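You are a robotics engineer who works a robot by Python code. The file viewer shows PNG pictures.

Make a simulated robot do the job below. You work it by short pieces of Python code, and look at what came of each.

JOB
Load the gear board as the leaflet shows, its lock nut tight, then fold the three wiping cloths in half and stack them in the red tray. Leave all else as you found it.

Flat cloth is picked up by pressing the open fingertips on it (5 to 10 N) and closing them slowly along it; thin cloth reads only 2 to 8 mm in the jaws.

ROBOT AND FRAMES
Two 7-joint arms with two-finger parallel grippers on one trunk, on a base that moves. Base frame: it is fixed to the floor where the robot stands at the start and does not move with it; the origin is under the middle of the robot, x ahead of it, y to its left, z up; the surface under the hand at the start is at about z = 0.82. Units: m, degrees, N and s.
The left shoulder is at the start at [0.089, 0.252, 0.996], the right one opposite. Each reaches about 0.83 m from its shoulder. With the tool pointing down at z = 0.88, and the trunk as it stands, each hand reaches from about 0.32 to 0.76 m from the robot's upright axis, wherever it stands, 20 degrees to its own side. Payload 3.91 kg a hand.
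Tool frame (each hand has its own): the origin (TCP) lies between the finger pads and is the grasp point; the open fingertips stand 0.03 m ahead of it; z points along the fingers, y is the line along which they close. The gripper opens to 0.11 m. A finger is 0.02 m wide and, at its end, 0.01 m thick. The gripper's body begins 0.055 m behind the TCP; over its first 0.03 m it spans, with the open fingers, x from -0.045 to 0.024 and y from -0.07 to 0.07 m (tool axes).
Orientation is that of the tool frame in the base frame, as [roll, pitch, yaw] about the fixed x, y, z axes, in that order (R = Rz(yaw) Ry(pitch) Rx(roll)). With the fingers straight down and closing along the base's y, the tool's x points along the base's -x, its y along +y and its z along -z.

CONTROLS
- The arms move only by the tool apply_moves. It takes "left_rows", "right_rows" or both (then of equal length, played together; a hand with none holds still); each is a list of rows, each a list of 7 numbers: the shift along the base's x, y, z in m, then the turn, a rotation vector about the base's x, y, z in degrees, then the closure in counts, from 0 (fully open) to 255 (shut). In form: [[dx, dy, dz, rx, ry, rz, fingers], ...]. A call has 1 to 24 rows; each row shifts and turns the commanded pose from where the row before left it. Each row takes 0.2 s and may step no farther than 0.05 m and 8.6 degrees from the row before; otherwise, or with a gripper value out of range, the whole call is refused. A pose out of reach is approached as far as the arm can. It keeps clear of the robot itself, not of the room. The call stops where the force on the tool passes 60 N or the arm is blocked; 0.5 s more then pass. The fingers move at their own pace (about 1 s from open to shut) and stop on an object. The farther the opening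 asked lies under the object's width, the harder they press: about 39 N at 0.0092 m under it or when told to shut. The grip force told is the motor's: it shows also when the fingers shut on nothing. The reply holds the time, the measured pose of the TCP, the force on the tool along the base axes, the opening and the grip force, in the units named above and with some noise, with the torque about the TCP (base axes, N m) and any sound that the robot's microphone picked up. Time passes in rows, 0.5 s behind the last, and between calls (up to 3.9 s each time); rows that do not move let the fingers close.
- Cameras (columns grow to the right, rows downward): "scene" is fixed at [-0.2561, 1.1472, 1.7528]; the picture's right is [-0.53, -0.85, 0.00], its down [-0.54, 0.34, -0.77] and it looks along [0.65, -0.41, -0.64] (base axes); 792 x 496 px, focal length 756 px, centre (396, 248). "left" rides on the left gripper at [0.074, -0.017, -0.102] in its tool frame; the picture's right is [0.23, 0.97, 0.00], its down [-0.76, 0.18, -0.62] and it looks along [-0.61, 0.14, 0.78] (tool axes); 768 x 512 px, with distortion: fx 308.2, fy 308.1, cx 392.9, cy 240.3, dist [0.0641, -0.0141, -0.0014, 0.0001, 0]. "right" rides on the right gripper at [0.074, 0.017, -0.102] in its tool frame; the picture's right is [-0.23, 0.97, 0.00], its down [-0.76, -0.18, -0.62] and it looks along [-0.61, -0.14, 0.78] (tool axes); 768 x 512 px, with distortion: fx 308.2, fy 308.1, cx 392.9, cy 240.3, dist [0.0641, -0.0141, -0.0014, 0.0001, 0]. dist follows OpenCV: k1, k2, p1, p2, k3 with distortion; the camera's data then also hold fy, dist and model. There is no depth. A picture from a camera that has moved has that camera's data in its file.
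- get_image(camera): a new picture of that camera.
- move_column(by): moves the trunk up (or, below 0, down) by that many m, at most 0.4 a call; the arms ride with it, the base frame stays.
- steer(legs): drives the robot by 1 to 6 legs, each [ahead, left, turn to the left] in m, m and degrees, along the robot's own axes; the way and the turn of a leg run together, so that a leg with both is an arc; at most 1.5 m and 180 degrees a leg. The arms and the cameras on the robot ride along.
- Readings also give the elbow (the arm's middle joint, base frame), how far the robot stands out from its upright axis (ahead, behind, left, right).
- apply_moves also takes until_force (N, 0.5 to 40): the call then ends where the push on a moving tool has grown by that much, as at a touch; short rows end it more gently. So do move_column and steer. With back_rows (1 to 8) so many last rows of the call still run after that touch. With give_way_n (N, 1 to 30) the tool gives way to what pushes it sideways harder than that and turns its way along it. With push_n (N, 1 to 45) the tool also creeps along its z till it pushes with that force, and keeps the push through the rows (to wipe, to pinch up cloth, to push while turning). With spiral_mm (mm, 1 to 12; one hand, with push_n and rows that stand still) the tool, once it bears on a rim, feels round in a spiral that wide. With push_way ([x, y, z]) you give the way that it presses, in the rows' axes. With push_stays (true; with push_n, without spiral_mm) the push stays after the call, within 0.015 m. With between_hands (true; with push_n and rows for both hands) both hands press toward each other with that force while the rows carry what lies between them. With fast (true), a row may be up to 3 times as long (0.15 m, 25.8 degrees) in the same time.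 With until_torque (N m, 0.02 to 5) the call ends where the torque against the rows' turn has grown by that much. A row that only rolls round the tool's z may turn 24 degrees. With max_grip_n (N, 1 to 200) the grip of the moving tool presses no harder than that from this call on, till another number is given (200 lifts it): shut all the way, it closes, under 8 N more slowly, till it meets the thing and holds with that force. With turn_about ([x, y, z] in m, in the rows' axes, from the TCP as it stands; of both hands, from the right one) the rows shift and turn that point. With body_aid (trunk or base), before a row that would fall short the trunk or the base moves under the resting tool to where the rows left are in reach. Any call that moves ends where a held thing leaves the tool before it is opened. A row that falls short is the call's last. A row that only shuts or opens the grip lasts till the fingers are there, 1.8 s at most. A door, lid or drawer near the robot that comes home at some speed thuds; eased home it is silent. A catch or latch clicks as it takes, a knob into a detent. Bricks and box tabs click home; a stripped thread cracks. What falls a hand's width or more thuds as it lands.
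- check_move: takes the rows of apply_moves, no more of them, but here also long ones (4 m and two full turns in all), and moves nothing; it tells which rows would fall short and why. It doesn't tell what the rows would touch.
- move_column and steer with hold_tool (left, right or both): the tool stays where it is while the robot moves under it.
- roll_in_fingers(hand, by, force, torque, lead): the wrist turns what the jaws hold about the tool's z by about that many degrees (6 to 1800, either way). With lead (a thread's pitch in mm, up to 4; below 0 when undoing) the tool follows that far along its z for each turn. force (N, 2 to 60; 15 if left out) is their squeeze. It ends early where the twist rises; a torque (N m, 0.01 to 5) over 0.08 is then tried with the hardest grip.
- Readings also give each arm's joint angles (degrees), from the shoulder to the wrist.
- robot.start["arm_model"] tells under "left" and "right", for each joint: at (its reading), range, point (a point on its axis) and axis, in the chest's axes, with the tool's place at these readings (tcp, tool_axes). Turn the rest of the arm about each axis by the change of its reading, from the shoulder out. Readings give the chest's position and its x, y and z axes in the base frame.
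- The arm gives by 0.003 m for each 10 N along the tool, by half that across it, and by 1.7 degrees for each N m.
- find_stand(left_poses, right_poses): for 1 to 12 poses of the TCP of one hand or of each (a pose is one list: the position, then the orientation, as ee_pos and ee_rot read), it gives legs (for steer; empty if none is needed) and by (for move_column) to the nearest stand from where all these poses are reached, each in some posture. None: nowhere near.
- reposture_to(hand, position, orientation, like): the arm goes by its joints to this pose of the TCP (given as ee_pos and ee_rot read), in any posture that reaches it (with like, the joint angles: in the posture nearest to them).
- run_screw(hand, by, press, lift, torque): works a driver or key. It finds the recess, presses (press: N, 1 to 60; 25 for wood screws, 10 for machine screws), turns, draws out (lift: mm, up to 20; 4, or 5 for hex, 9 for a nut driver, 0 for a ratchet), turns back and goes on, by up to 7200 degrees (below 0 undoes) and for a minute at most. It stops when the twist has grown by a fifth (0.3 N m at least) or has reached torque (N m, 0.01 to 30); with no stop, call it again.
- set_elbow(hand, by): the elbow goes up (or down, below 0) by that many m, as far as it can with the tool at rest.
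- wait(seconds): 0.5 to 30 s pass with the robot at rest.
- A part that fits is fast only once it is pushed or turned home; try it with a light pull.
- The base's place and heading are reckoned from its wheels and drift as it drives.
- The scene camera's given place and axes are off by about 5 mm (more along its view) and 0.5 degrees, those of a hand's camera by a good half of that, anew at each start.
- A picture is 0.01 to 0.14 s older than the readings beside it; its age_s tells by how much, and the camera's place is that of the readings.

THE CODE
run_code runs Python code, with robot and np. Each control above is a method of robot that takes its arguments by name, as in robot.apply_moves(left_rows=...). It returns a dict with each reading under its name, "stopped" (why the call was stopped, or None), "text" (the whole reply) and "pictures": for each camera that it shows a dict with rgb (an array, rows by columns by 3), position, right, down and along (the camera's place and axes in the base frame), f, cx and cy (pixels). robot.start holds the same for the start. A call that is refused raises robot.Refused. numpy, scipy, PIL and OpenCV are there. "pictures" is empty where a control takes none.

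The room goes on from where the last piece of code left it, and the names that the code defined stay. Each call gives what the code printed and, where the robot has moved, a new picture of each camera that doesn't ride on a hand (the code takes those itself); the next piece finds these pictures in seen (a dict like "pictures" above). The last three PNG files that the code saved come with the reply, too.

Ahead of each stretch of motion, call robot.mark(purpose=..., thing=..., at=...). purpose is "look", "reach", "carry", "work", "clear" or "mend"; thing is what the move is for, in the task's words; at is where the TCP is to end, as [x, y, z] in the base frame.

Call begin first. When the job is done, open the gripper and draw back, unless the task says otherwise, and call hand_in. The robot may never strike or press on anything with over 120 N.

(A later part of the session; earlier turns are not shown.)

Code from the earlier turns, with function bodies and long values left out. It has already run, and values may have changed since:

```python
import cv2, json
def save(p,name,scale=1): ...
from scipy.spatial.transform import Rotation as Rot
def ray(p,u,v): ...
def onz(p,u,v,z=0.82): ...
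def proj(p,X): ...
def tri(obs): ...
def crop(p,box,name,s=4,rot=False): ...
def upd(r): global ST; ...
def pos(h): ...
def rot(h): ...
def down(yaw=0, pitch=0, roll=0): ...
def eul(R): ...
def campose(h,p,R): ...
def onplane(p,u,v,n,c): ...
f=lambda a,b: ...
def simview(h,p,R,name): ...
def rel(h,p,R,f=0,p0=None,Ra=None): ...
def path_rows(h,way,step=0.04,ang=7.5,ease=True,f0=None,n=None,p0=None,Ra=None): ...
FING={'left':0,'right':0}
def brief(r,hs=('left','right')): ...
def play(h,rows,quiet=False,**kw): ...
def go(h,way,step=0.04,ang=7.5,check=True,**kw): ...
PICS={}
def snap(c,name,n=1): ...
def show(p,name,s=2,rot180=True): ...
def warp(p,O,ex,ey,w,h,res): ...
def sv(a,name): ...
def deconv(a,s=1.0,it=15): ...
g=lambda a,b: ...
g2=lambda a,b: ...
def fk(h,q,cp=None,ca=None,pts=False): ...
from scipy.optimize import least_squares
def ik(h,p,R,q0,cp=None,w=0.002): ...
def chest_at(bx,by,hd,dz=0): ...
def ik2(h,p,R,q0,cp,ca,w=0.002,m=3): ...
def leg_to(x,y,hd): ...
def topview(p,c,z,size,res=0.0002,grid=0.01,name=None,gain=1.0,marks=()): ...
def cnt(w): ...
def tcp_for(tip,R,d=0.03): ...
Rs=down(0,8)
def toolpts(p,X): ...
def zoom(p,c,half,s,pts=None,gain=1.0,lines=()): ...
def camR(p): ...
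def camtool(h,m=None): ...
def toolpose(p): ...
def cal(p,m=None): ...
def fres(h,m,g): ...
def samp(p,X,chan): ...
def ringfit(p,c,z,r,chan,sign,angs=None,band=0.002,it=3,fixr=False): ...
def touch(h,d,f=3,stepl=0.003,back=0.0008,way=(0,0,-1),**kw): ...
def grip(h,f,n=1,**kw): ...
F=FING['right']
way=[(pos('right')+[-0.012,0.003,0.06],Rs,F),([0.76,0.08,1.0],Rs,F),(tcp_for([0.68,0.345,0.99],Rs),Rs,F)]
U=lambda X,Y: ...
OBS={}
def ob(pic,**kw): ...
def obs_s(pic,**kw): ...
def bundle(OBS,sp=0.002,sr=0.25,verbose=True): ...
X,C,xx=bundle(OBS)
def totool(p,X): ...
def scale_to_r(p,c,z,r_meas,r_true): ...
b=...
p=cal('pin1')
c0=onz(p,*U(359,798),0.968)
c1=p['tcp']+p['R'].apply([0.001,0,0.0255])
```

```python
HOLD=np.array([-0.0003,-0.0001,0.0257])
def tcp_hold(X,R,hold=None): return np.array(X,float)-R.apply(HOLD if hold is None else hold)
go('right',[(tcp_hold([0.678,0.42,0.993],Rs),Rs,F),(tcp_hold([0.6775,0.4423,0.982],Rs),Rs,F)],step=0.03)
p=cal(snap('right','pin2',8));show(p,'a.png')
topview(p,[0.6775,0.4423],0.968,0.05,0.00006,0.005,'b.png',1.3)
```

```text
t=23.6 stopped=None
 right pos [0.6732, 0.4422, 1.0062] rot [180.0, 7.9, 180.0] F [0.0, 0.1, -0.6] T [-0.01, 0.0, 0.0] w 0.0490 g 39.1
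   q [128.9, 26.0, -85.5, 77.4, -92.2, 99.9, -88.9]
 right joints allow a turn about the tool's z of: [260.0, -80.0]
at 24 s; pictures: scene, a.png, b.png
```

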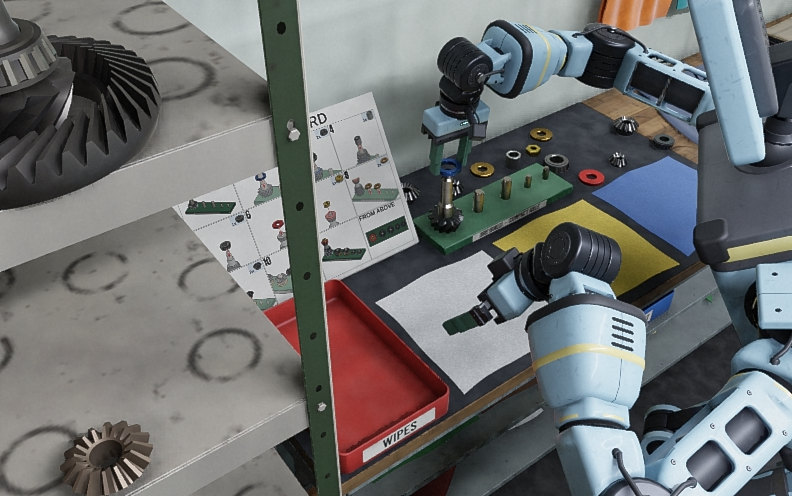

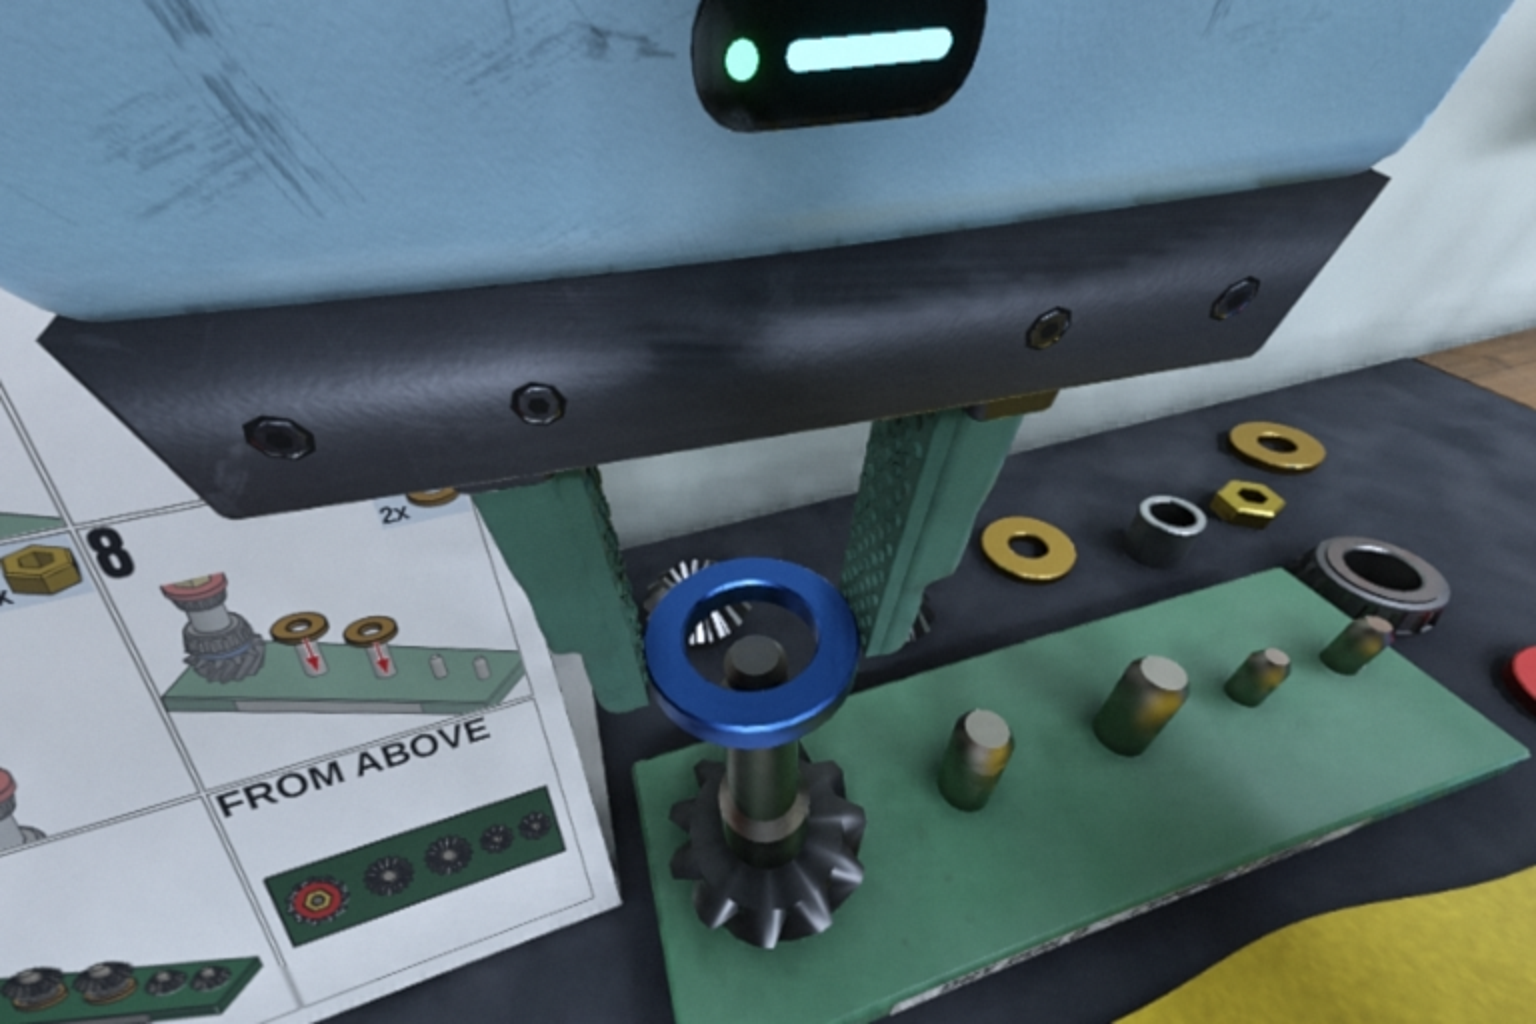

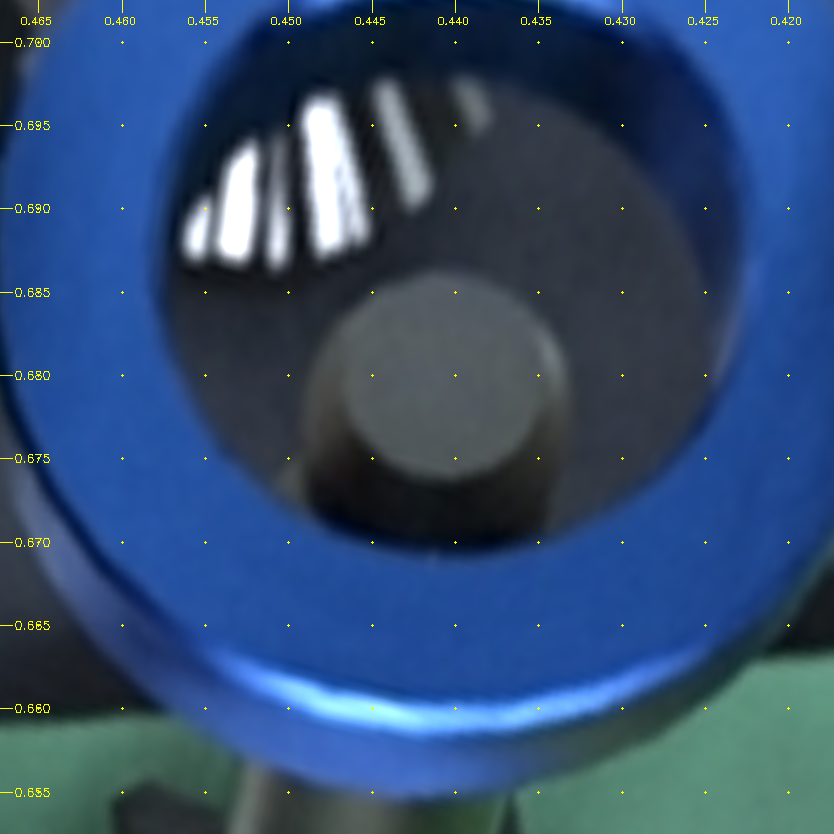

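```python
from scipy.ndimage import gaussian_filter1d
def samp3(p,X):
    uv=proj(p,X.reshape(-1,3)).reshape(X.shape[:-1]+(2,)).astype(np.float32)
    if 'up' not in p: 
        p['up']=cv2.resize(p['avg'],None,fx=3,fy=3,interpolation=cv2.INTER_CUBIC)
    u=(uv[...,0]+0.5)*3-0.5;v=(uv[...,1]+0.5)*3-0.5
    return cv2.remap(p['up'],u,v,cv2.INTER_LINEAR)
def cfit(p,c,z,r,angs=None,band=0.0015,it=3,fixr=False,fs=0.12,minband=0.0007):
    c=np.array(c[:2],float);angs=np.radians(np.arange(0,360,4) if angs is None else np.array(angs));D=np.stack([np.cos(angs),np.sin(angs)],1)
    for k in range(it):
        rs=r+np.arange(-band-0.0005,band+0.0005+1e-9,0.00005)
        X=np.concatenate([c+D[:,None]*rs[None,:,None],np.full((len(angs),len(rs),1),z)],2)
        gr=np.linalg.norm(gaussian_filter1d(samp3(p,X),3,axis=1,order=1),axis=2)[:,10:-10];j=gr.argmax(1);ok=(j>0)&(j<gr.shape[1]-1)
        E=(c+D*rs[10:-10][j][:,None])[ok]
        s=least_squares(lambda x:(np.linalg.norm(E-x[:2],axis=1)-(r if fixr else x[2]))*1000,np.r_[c,r],loss='cauchy',f_scale=fs,x_scale=0.001)
        c=s.x[:2];r=r if fixr else s.x[2];band=max(band*0.6,minband)
    return np.r_[c,r,np.median(np.abs(s.fun))/1000]
ob('pin2',p1=(987,730),p2=(1163,672),p3=(1276,655),p4=(1379,624),gold2=(1277,443),gold1=(1029,545),nut=(1253,496),bearL=(1382,570),spacer=(1172,515),pin=(755,657),bFR=(1528,755),bBR=(1283,569),bBL=(634,764),lBR=(621,903),matc=(1414,357))
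GEO=dict(p1=(0.886,0.0065),p2=(0.886,0.0065),p3=(0.868,0.0035),p4=(0.868,0.0035),pin=(0.969,0.006),gold2=(0.827,0.026),gold1=(0.827,0.026),red=(0.827,0.027),spacer=(0.848,0.016),bearL=(0.84,0.0157))
RAD={}
def refine(pic,names,name=None,angs={}):
    p=cal(pic);tiles=[]
    for n in names:
        z,r=GEO[n];c=onz(p,*OBS[(pic,n)],z)
        an=angs.get(n)
        if an is None and n in('gold1','gold2','red','spacer','bearL'):
            az=np.degrees(np.arctan2(*(c-p['position'])[1::-1]))
            an=az+(np.arange(-100,100,3) if n!='bearL' else np.arange(80,280,3))
        f_=cfit(p,c,z,r,an);OBS[(pic,n)]=tuple(proj(p,np.r_[f_[:2],z])[0]);RAD[(pic,n)]=f_[2]/(p['position'][2]-z)
        print(pic,n,f_)
        sz=max(r*3,0.016);tiles.append(cv2.resize(topview(p,f_,z,sz,sz/300,0,None,1.2,[f_[:3]]),(300,300)))
    while len(tiles)%5: tiles.append(tiles[0]*0)
    im=np.concatenate([np.concatenate(tiles[i:i+5],1) for i in range(0,len(tiles),5)],0)
    if name: sv(im,name)
refine('pin1',['pin','p1','p2','p3','p4','gold2','red','spacer','bearL'],'a.png')
refine('pin2',['pin','p1','p2','p3','p4','gold2','gold1','spacer','bearL'],'b.png')
```

```text
pin1 pin [0.677  0.4419 0.006  0.    ]
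pin1 p1 [0.6837 0.3551 0.0076 0.0001]
pin1 p2 [0.69   0.2796 0.0076 0.0001]
pin1 p3 [0.6953 0.2155 0.0041 0.0001]
pin1 p4 [0.6997 0.1624 0.004  0.0001]
pin1 gold2 [0.8648 0.0284 0.0261 0.0003]
pin1 red [0.6654 0.0556 0.027  0.0001]
pin1 spacer [0.8008 0.1683 0.016  0.0002]
pin1 bearL [0.7431 0.0908 0.0159 0.0002]
pin2 pin [0.6793 0.4408 0.0061 0.0001]
pin2 p1 [0.6857 0.3539 0.0077 0.0001]
pin2 p2 [0.692  0.2774 0.0077 0.0001]
pin2 p3 [0.6973 0.2125 0.0042 0.0001]
pin2 p4 [0.7021 0.1588 0.0045 0.0002]
pin2 gold2 [0.8684 0.0237 0.0263 0.0002]
pin2 gold1 [0.8192 0.2391 0.0261 0.0002]
pin2 spacer [0.8039 0.1645 0.0161 0.0002]
pin2 bearL [0.7455 0.0872 0.0159 0.0002]
at 24 s; pictures: a.png, b.png
```

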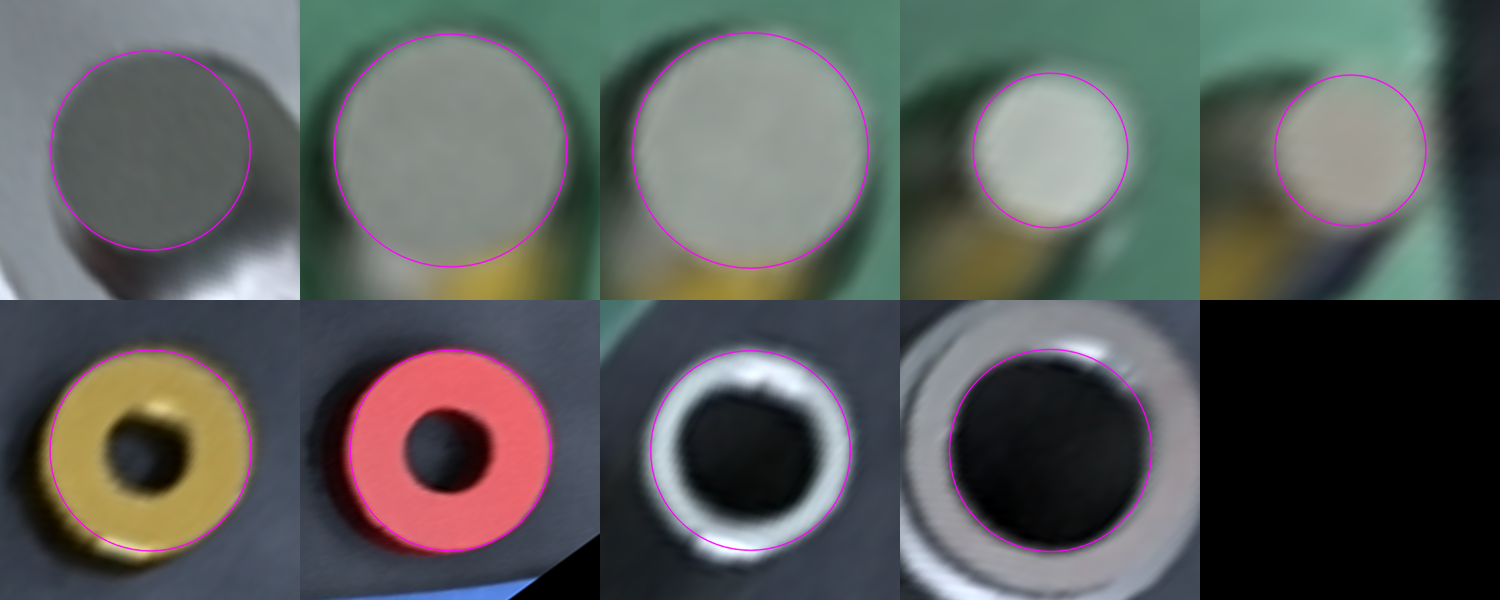

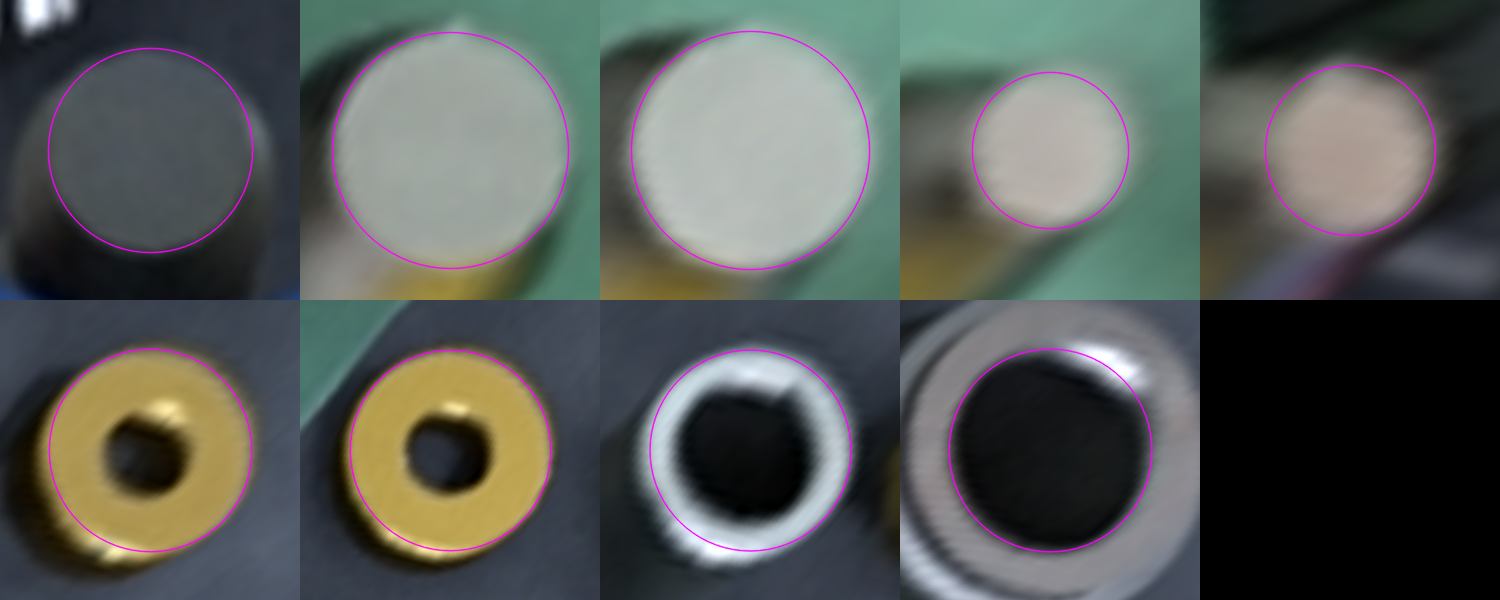

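```python
def inpic(C,pic,Xw):
    """BA point -> told-frame coordinates valid near picture pic"""
    a=C[pic];b=cal(pic);v=np.array(Xw)-a['position']
    return b['position']+camR(b)@camR(a).T@v
O2={k:v for k,v in OBS.items() if k[0]!='R2'}
X,C,xx=bundle(O2,0.0015,0.2)
for n in ['pin','p1','p2','p3','p4','bFR','gold1','bearL']: print(n,inpic(C,'pin2',X[n]),inpic(C,'pin1',X[n]))
```

```text
mount R [-0.0028 -0.0003  0.0011 -0.0867  0.2245  0.2276  0.0013] L [-0.0008 -0.001  -0.0042  0.0982 -0.1182 -0.1767] cost 40.19303343492446
Lpark1 [ 0.0006 -0.0002  0.0034 -0.0652 -0.1116  0.2439]
Lpark2 [-0.003  -0.003   0.0026 -0.2094 -0.0947 -0.1465]
S1 [-0.0055  0.0034 -0.0015 -0.0259  0.022  -0.3052]
pin1 [-0.0007  0.0002 -0.0007  0.1864  0.0758 -0.3154]
pin2 [-0.0006 -0.0008 -0.0016  0.1498  0.33   -0.1672]
shim_h [ 0.0025  0.0002 -0.0003  0.039  -0.0592  0.019 ]
shim_l [-0.0002  0.0007  0.002  -0.0381 -0.1126 -0.0135]
bBR [0.7497 0.1403 0.8409]
bFR [0.6431 0.1327 0.8399]
bc [0.6204 0.0977 0.8213]
bearL [0.7376 0.0941 0.8402]
bearS [ 0.6717 -0.1768  0.8387]
gold1 [0.8091 0.244  0.8297]
gold2 [0.8561 0.0336 0.8275]
lBR [0.6782 0.4982 0.8226]
matc [ 0.9246 -0.1535  0.8234]
nut [0.8078 0.0994 0.8343]
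p1 [0.6807 0.3559 0.8883]
p2 [0.6863 0.2815 0.8885]
p3 [0.6908 0.2187 0.8706]
p4 [0.695  0.1661 0.8699]
pin [0.6753 0.4408 0.9706]
red [0.6602 0.0603 0.8279]
shim [ 0.8688 -0.1134  0.8305]
spacer [0.794  0.1716 0.8496]
wc [0.5939 0.4096 0.8221]
yc [0.6137 0.1299 0.8219]
yc2 [0.5995 0.3803 0.8229]
pin [0.6766 0.4415 0.9728] [0.6756 0.4406 0.9711]
p1 [0.6834 0.3563 0.891 ] [0.6823 0.3554 0.8893]
p2 [0.6893 0.282  0.8915] [0.6884 0.281  0.8899]
p3 [0.6943 0.2191 0.874 ] [0.6935 0.2181 0.8724]
p4 [0.6989 0.1665 0.8736] [0.6981 0.1656 0.8719]
bFR [0.6475 0.1327 0.8431] [0.6467 0.1316 0.8417]
gold1 [0.8131 0.2448 0.8345] [0.812  0.2441 0.8323]
bearL [0.7422 0.0946 0.8448] [0.7415 0.0938 0.843 ]
at 24 s; pictures: none, as the robot has not moved
```

```python
def line_rows(h,p,R=None,stepl=0.005,f=None):
    R=rot(h) if R is None else R
    d=np.array(p)-pos(h);n=max(1,int(np.ceil(np.linalg.norm(d)/stepl)));rv=(R*rot(h).inv()).as_rotvec(degrees=True)
    return [[float(x) for x in list(d/n)+list(rv/n)+[FING[h] if f is None else f]] for i in range(n)]
robot.mark(purpose='carry',thing='blue shim',at=list(tcp_hold([0.6775,0.4412,0.885],Rs)))
r=play('right',line_rows('right',tcp_hold([0.6775,0.4412,0.928],Rs),Rs),until_force=4)
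p=cal(snap('right','pin3',8));show(p,'a.png')
```

```text
t=26.2 stopped=None
 right pos [0.6737, 0.4412, 0.9538] rot [180.0, 8.0, 180.0] F [-0.1, 0.4, -0.7] T [-0.06, -0.01, -0.01] w 0.0490 g 39.1
   q [124.3, 27.2, -87.3, 80.1, -95.4, 95.4, -87.5]
 right joints allow a turn about the tool's z of: [260.0, -80.0]
at 26 s; pictures: scene, a.png
```

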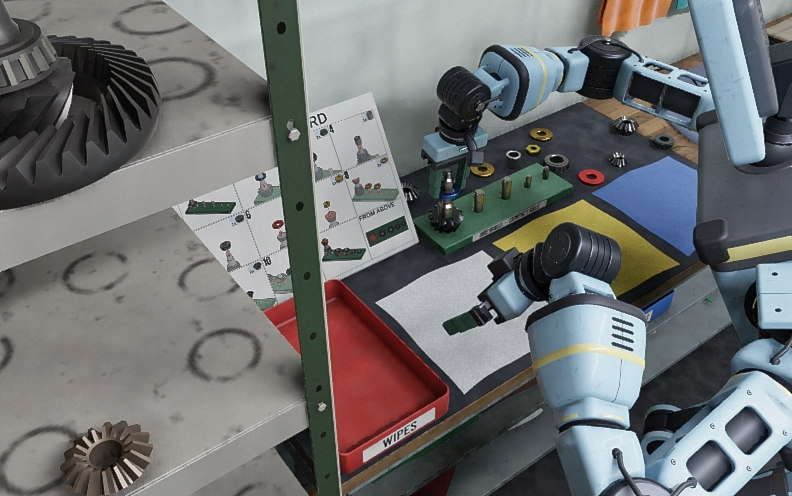

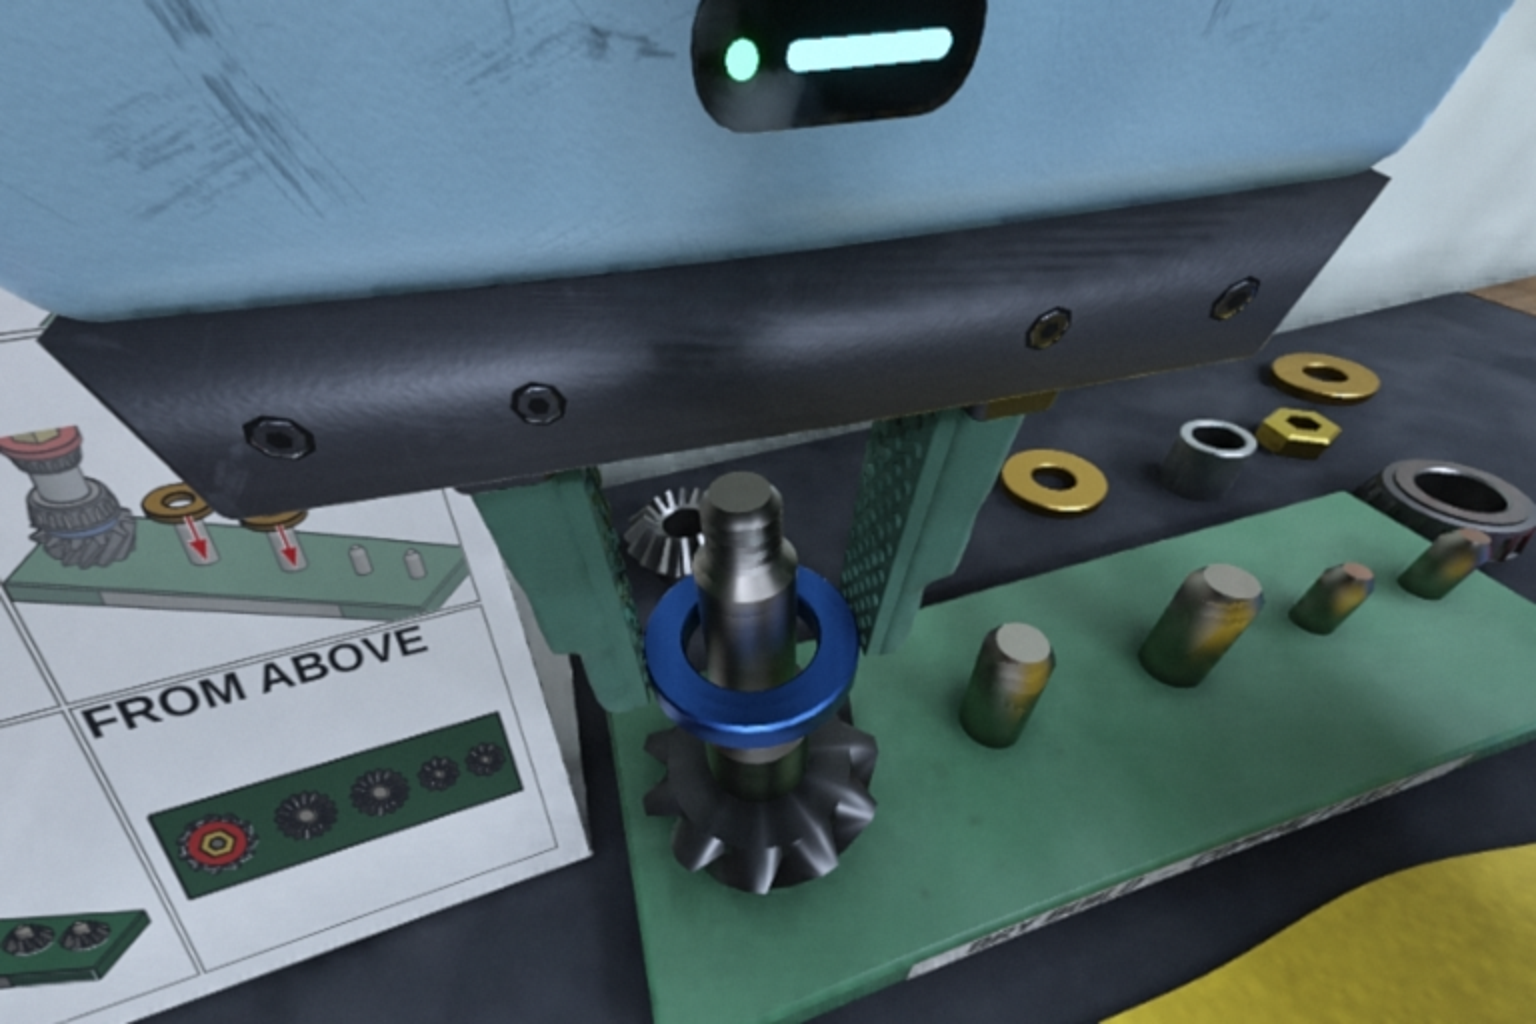

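```python
ob('pin3',pin=(741,494),p1=(1023,643),p2=(1231,582),p3=(1356,572),p4=(1474,537),gold1=(1054,479),gold2=(1326,373),nut=(1305,422),spacer=(1220,437),bearL=(1458,494),bBR=(1345,491),lBR=(591,855),matc=(1466,293))
refine('pin3',['pin','p1','p2','p3','gold2','gold1','spacer','bearL'])
for n in ['pin','p1','p2']: print(n,tri([(cal(a),*OBS[(a,n)]) for a in ['pin2','pin3']]))
O2={k:v for k,v in OBS.items() if k[0]!='R2'}
X,C,xx=bundle(O2,0.001,0.15,False);print(xx[:7])
for n in ['pin','p1','p2','p3','p4','bFR','gold1','bearL']: print(n,inpic(C,'pin2',X[n]),inpic(C,'pin3',X[n]))
def sideview(p,c,z0,z1,w=0.08,res=0.00015,name=None,gain=1.3):
    # view on the upright plane through c, square to the camera's bearing; grid in z
    d=np.array(c[:2])-p['position'][:2];d/=np.linalg.norm(d);ex=np.array([d[1],-d[0],0])
    a=np.clip(warp(p,np.r_[c[:2],z1]-ex*w/2,ex,[0,0,-1],w,z1-z0,res)*gain,0,255).astype(np.uint8).copy()
    for z in np.arange(np.ceil(z0/0.01),z1/0.01)*0.01:
        v=int(round((z1-z)/res));cv2.putText(a,'%.2f'%z,(0,v+4),0,0.4,(255,255,0),1)
        for s_ in np.arange(-0.04,0.041,0.005): cv2.circle(a,(int(round((w/2+s_)/res)),v),1,(255,255,0),-1)
    if name: sv(a,name)
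    return a
sv(np.concatenate([sideview(cal(a),inpic(C,a,X['pin']),0.82,0.99,0.075) for a in ['pin1','pin3','Lpark1']],1),'a.png')
```

```text
pin3 pin [0.6802 0.4411 0.0063 0.0001]
pin3 p1 [0.6858 0.354  0.0077 0.0001]
pin3 p2 [0.6925 0.2766 0.0078 0.0001]
pin3 p3 [0.6978 0.2116 0.0042 0.0001]
pin3 gold2 [0.8707 0.0207 0.0264 0.0001]
pin3 gold1 [0.8201 0.2384 0.0259 0.0002]
pin3 spacer [0.8053 0.163  0.0162 0.0001]
pin3 bearL [0.7464 0.0852 0.016  0.0001]
pin (array([0.6782, 0.4412, 0.9706]), [np.float64(0.0002278118323396402), np.float64(0.00022781183233979354)])
p1 (array([0.6857, 0.354 , 0.8861]), [np.float64(7.813288412605916e-05), np.float64(7.813288412595407e-05)])
p2 (array([0.6908, 0.2796, 0.8886]), [np.float64(1.9817230280252576e-05), np.float64(1.9817230280251553e-05)])
[-0.0034 -0.0004  0.0009 -0.167   0.4428  0.3297  0.0013]
pin [0.6769 0.4414 0.9724] [0.6765 0.4419 0.972 ]
p1 [0.6838 0.356  0.8902] [0.6835 0.3564 0.8899]
p2 [0.6897 0.2815 0.8909] [0.6894 0.2819 0.8907]
p3 [0.6947 0.2185 0.8734] [0.6945 0.2189 0.8733]
p4 [0.6991 0.1659 0.873 ] [0.6989 0.1663 0.873 ]
bFR [0.6477 0.1321 0.8427] [0.6476 0.1324 0.8427]
gold1 [0.8135 0.2443 0.8338] [0.8133 0.2448 0.8336]
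bearL [0.7423 0.0943 0.8448] [0.7422 0.0947 0.8449]
at 26 s; pictures: a.png
```

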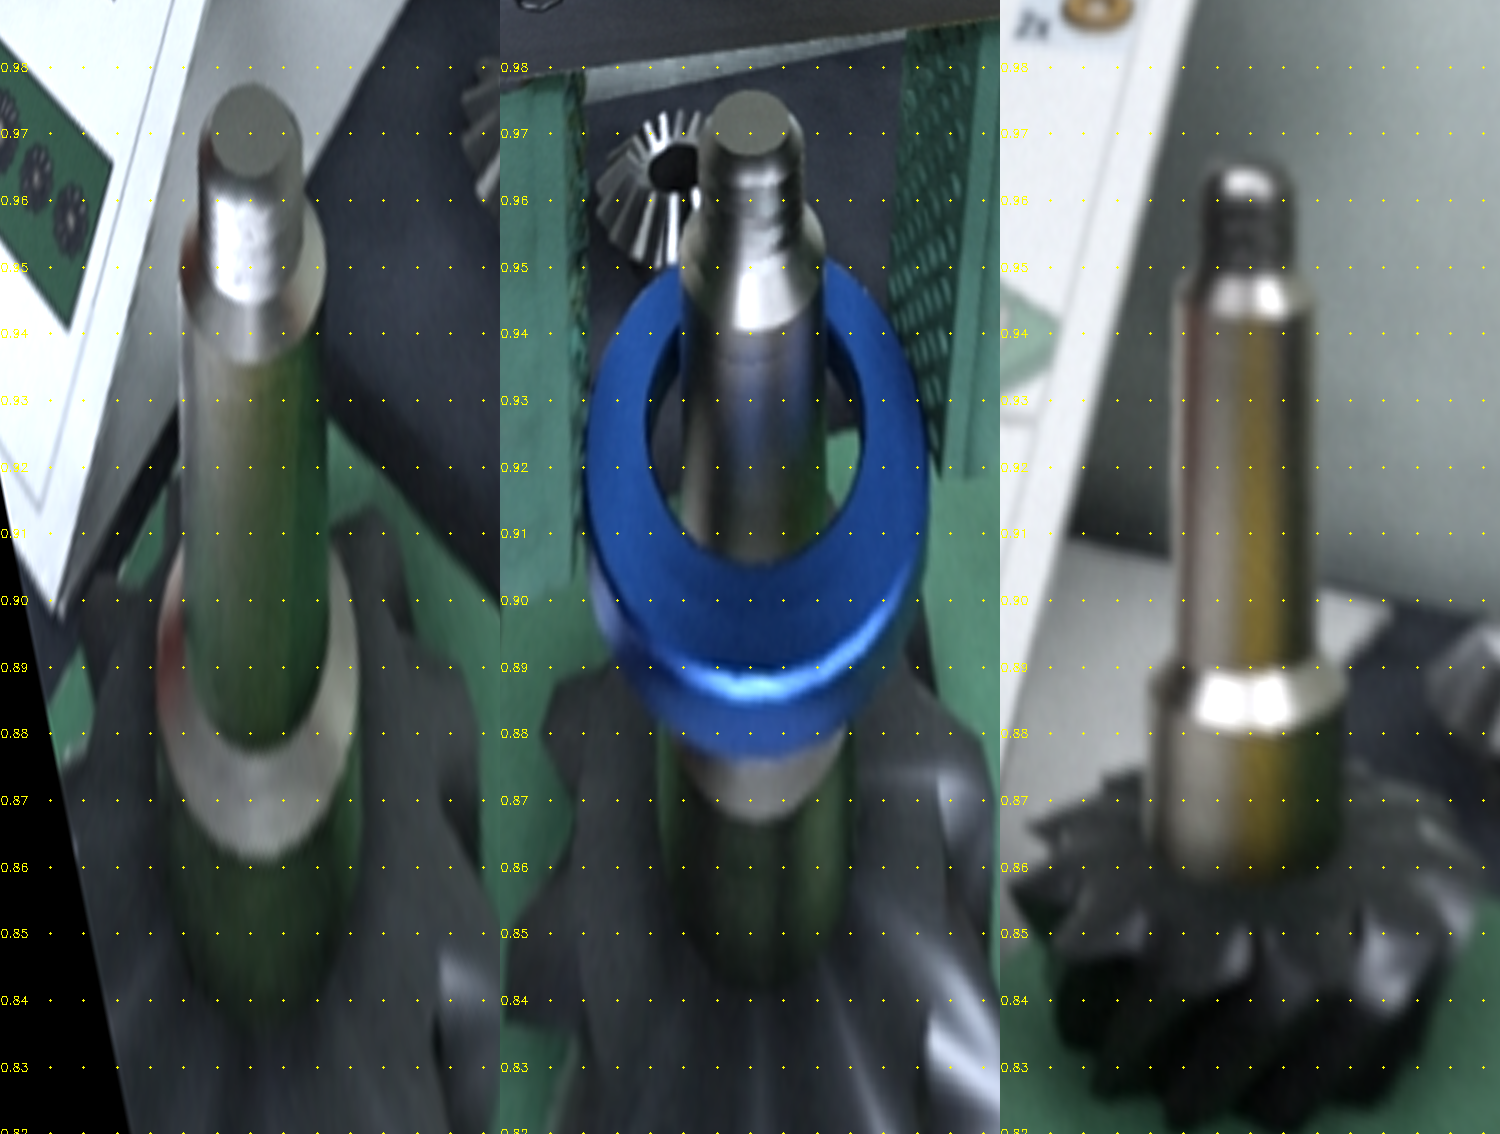

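```python
t=tcp_hold([0.678,0.4410,0.8935],Rs);print(t)
r=play('right',line_rows('right',t,Rs,0.004),until_force=4)
p=cal(snap('right','pin4',6));show(p,'a.png')
```

```text
[0.6741 0.4411 0.9189]
t=29.1 stopped=stopped in row 9 (right hand): the force on the tool changed by as much as was asked; the commanded pose now lies on the row's line, as far along as the tool got
 right pos [0.6744, 0.4411, 0.919] rot [179.9, 8.2, -180.0] F [3.7, 0.8, 0.4] T [-0.01, -0.1, 0.0] w 0.0490 g 38.9
   q [121.3, 27.6, -88.6, 80.9, -97.8, 92.4, -86.7]
 right joints allow a turn about the tool's z of: [260.0, -80.0] | stopped in row 9 (right hand): the force on the tool changed by as much as was asked; the commanded pose now lies on the row's line, as far along as the tool got
at 29 s; pictures: scene, a.png
```

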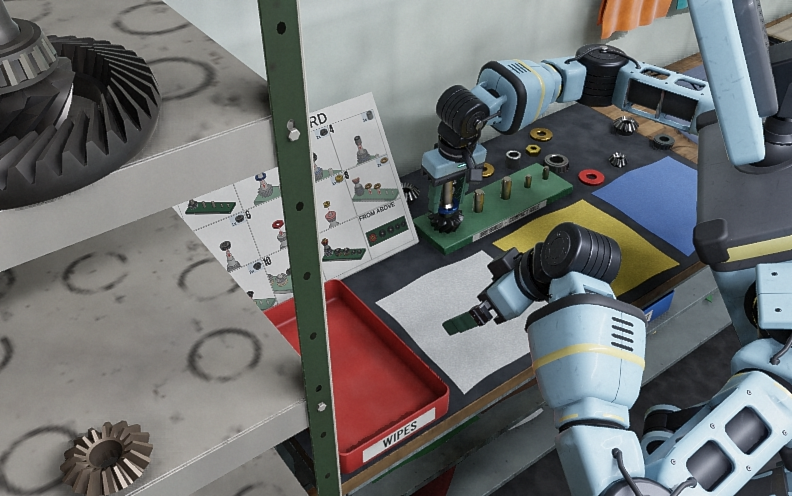

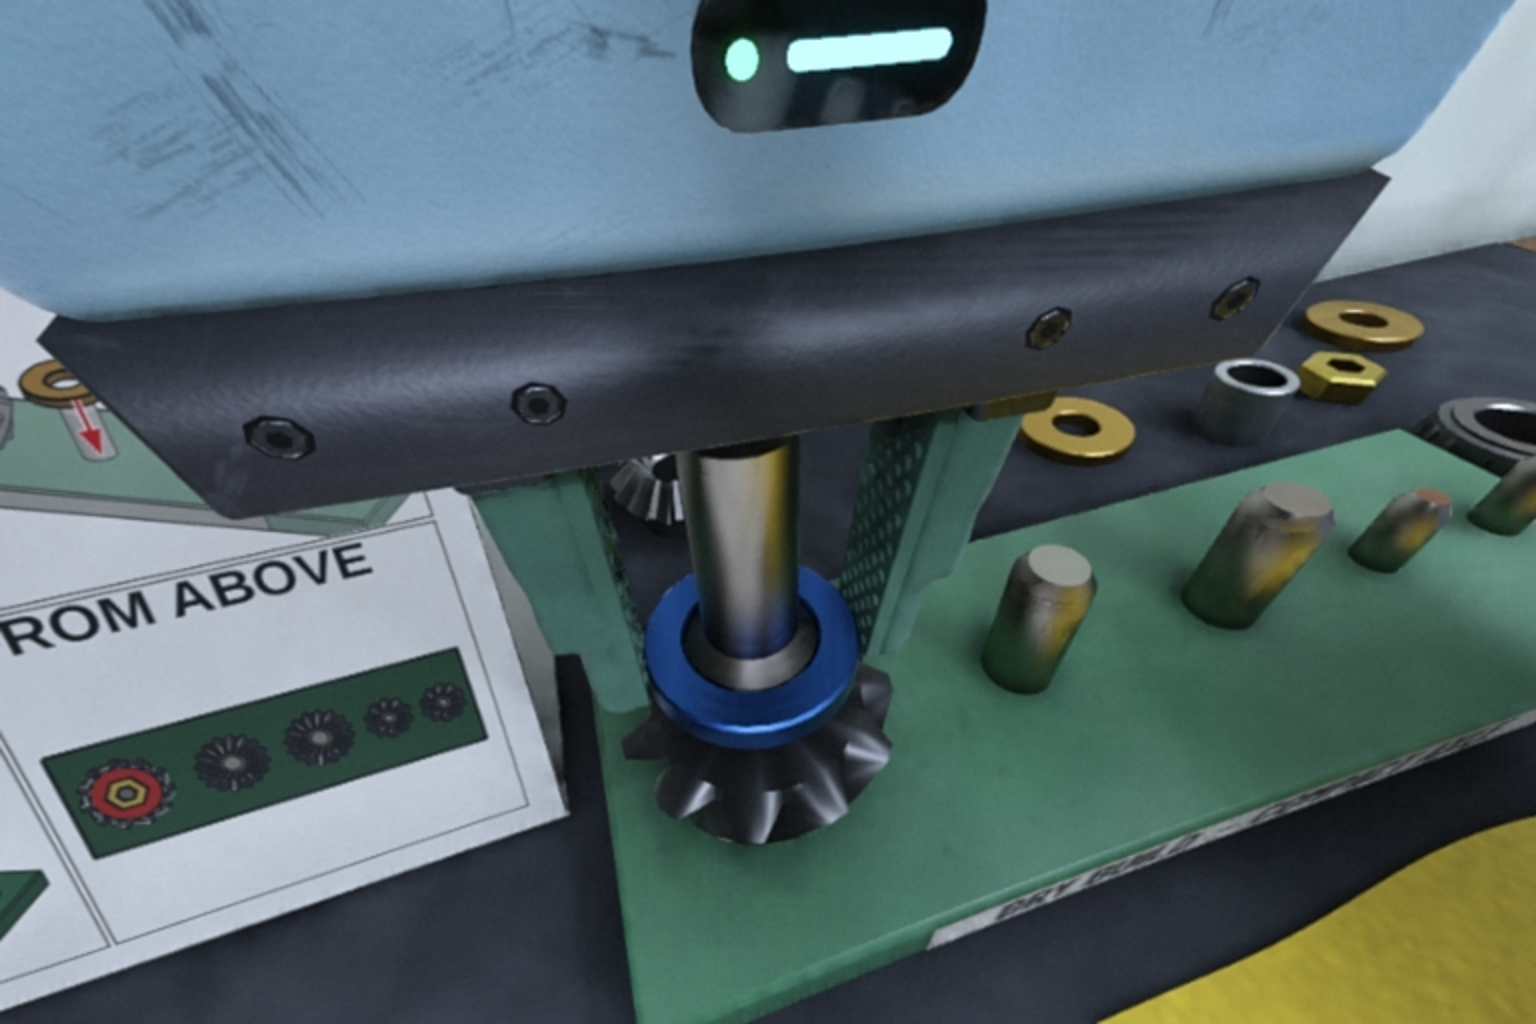

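```python
robot.mark(purpose='clear',thing='blue shim',at=[0.674,0.441,1.02])
grip('right',cnt(0.074))
p=cal(snap('right','pin5',6));show(p,'a.png')
p=cal('pin1')
a=sideview(p,[0.741,0.0925],0.80,0.88,0.10,0.00015);b=sideview(cal('Lpark1'),[0.737,0.094],0.80,0.88,0.10,0.00015,gain=2)
sv(np.concatenate([a,b],1),'b.png')
topview(cal('R2'),[0.75,0.09],0.82,0.2,0.0003,0.02,'c.png',1.5)
```

```text
t=29.7 stopped=None
 right pos [0.6733, 0.4415, 0.9193] rot [-180.0, 7.8, -179.9] F [0.2, -0.2, 0.1] T [0.01, 0.02, 0.01] w 0.0739 g 0.1
   q [121.2, 27.5, -88.4, 80.7, -97.5, 92.4, -87.0]
 right joints allow a turn about the tool's z of: [260.0, -80.0]
at 30 s; pictures: scene, a.png, b.png, c.png
```

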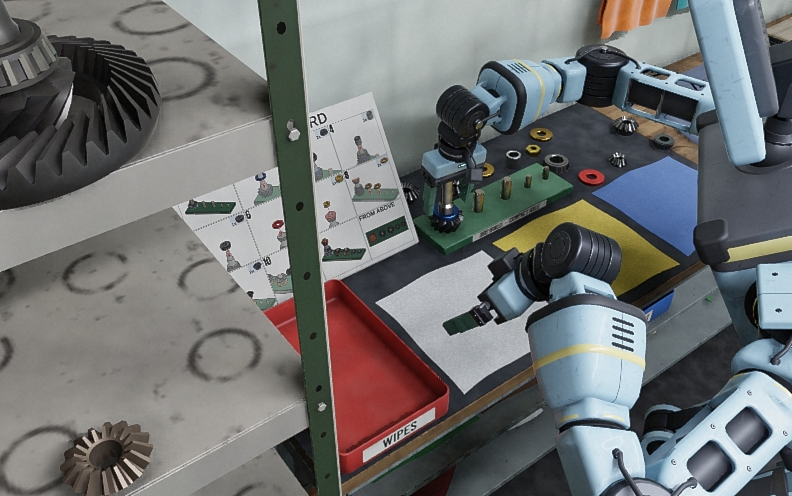

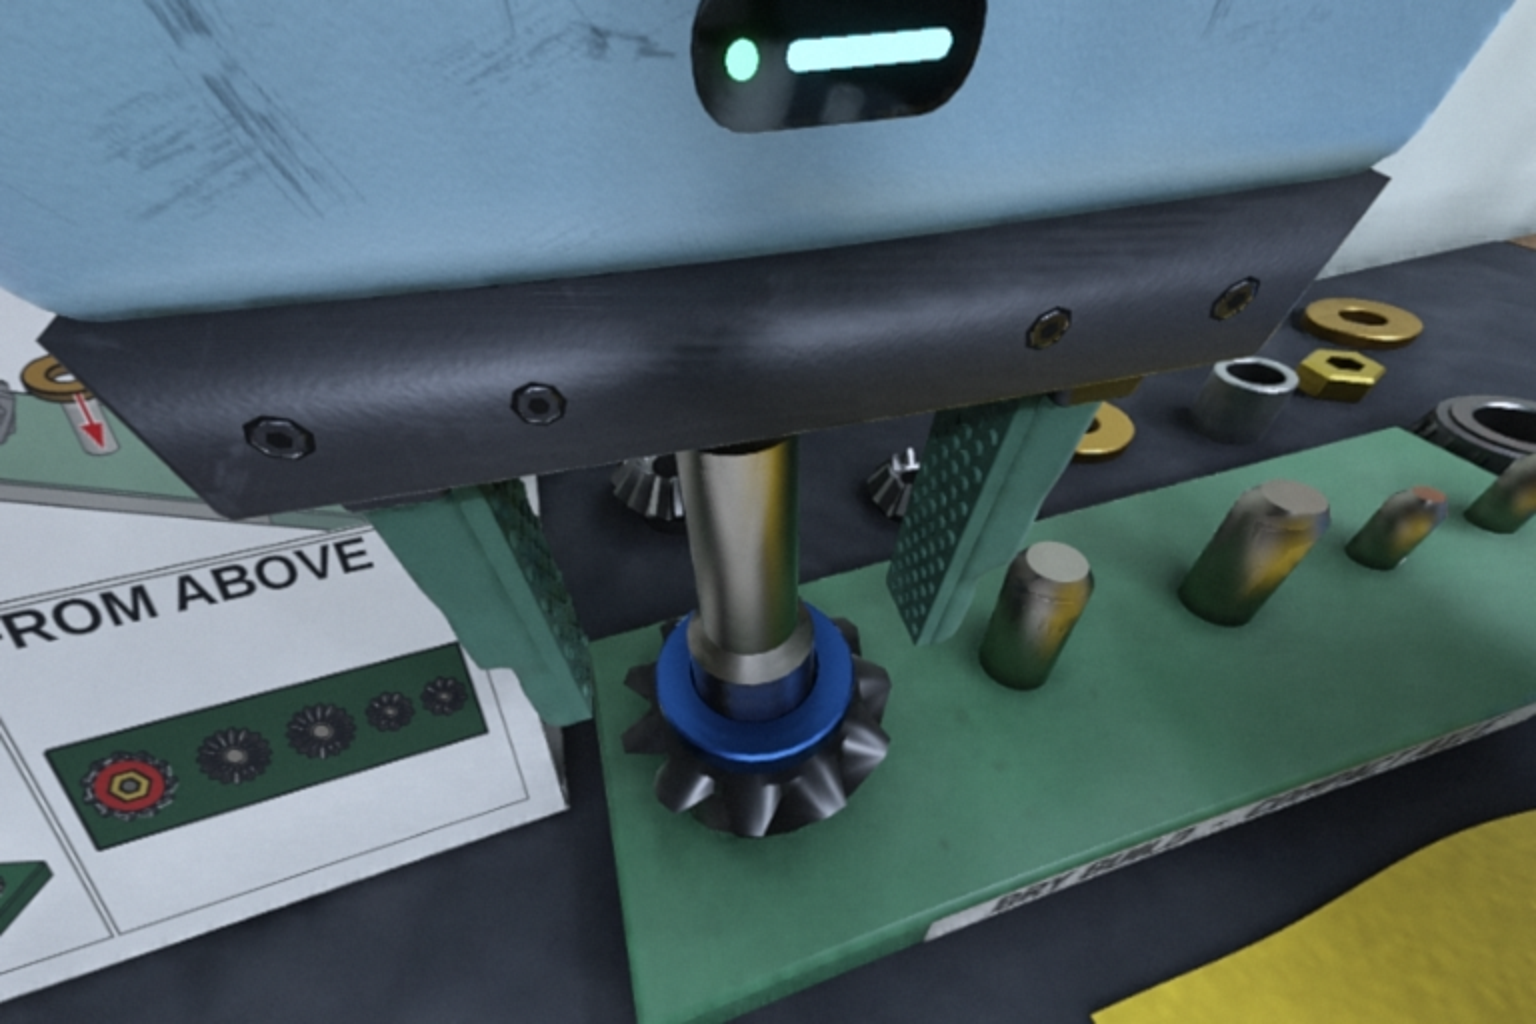

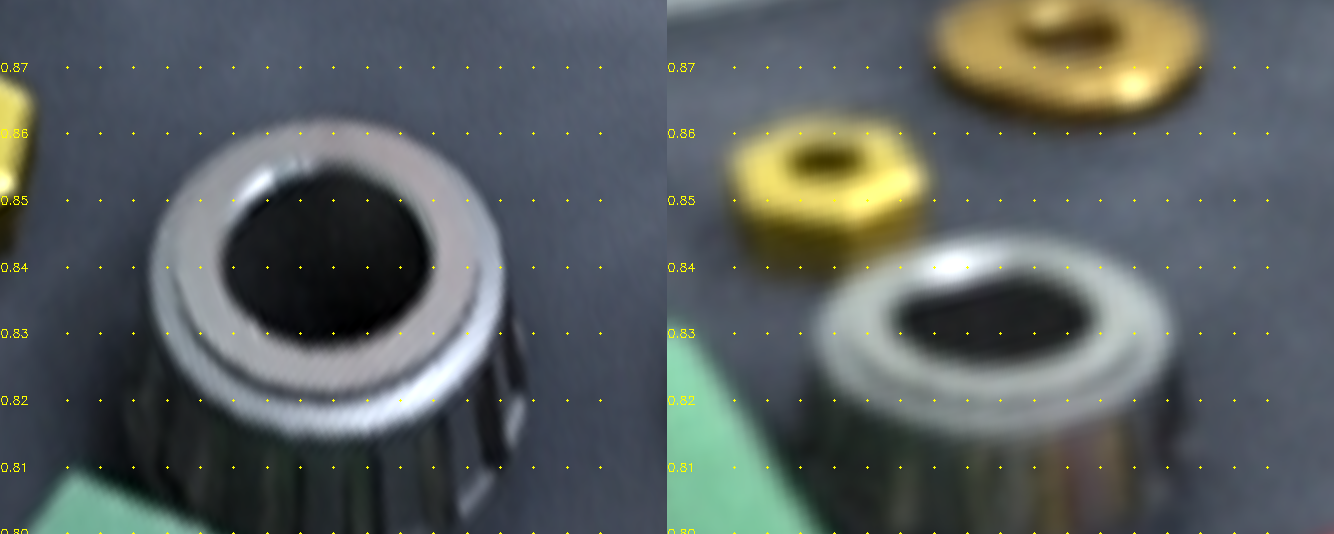

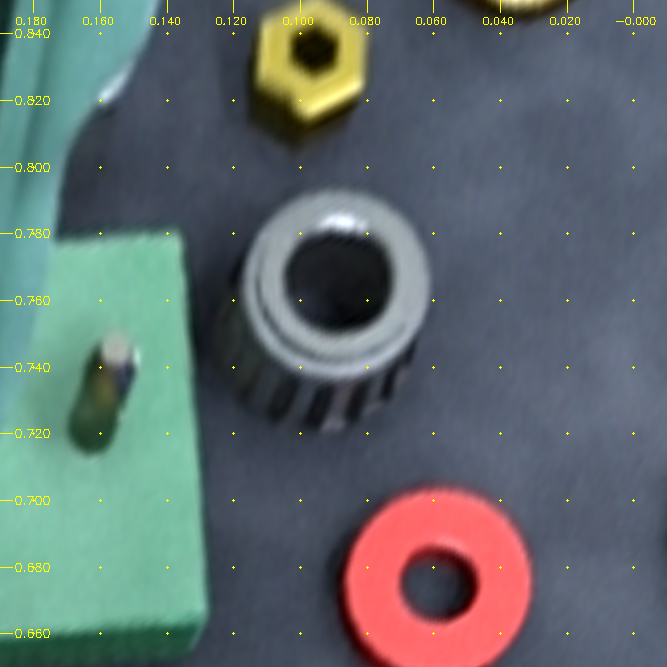

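```python
Rb=down(-58,0)
way=[(pos('right')+[-0.002,0,0.075],Rs,cnt(0.074)),([0.675,0.40,1.035],down(-4,6),cnt(0.074)),([0.73,0.14,0.965],down(-50,0),cnt(0.074)),(tcp_for([0.7405,0.093,0.860],Rb),Rb,cnt(0.074))]
rows=path_rows('right',way);print(len(rows),(pos('right')+np.cumsum(np.array(rows)[:,:3],0)).round(3)[:7])
robot.mark(purpose='reach',thing='large bearing',at=[0.7405,0.093,0.851])
go('right',way)
p=cal(snap('right','bL_h',6));show(p,'a.png')
```

```text
14 [[0.672 0.442 0.943]
 [0.671 0.442 0.981]
 [0.672 0.432 1.015]
 [0.675 0.398 1.035]
 [0.68  0.365 1.033]
 [0.687 0.327 1.028]
 [0.696 0.287 1.02 ]]
t=33.0 stopped=None
 right pos [0.7409, 0.0924, 0.8902] rot [179.9, 0.0, 121.9] F [-0.5, 0.1, -0.2] T [-0.03, -0.07, 0.0] w 0.0739 g 0.1
   q [117.3, 82.9, -88.7, 107.5, -90.9, 88.4, -57.0]
 right joints allow a turn about the tool's z of: [220.0, -110.0]
at 33 s; pictures: scene, a.png
```

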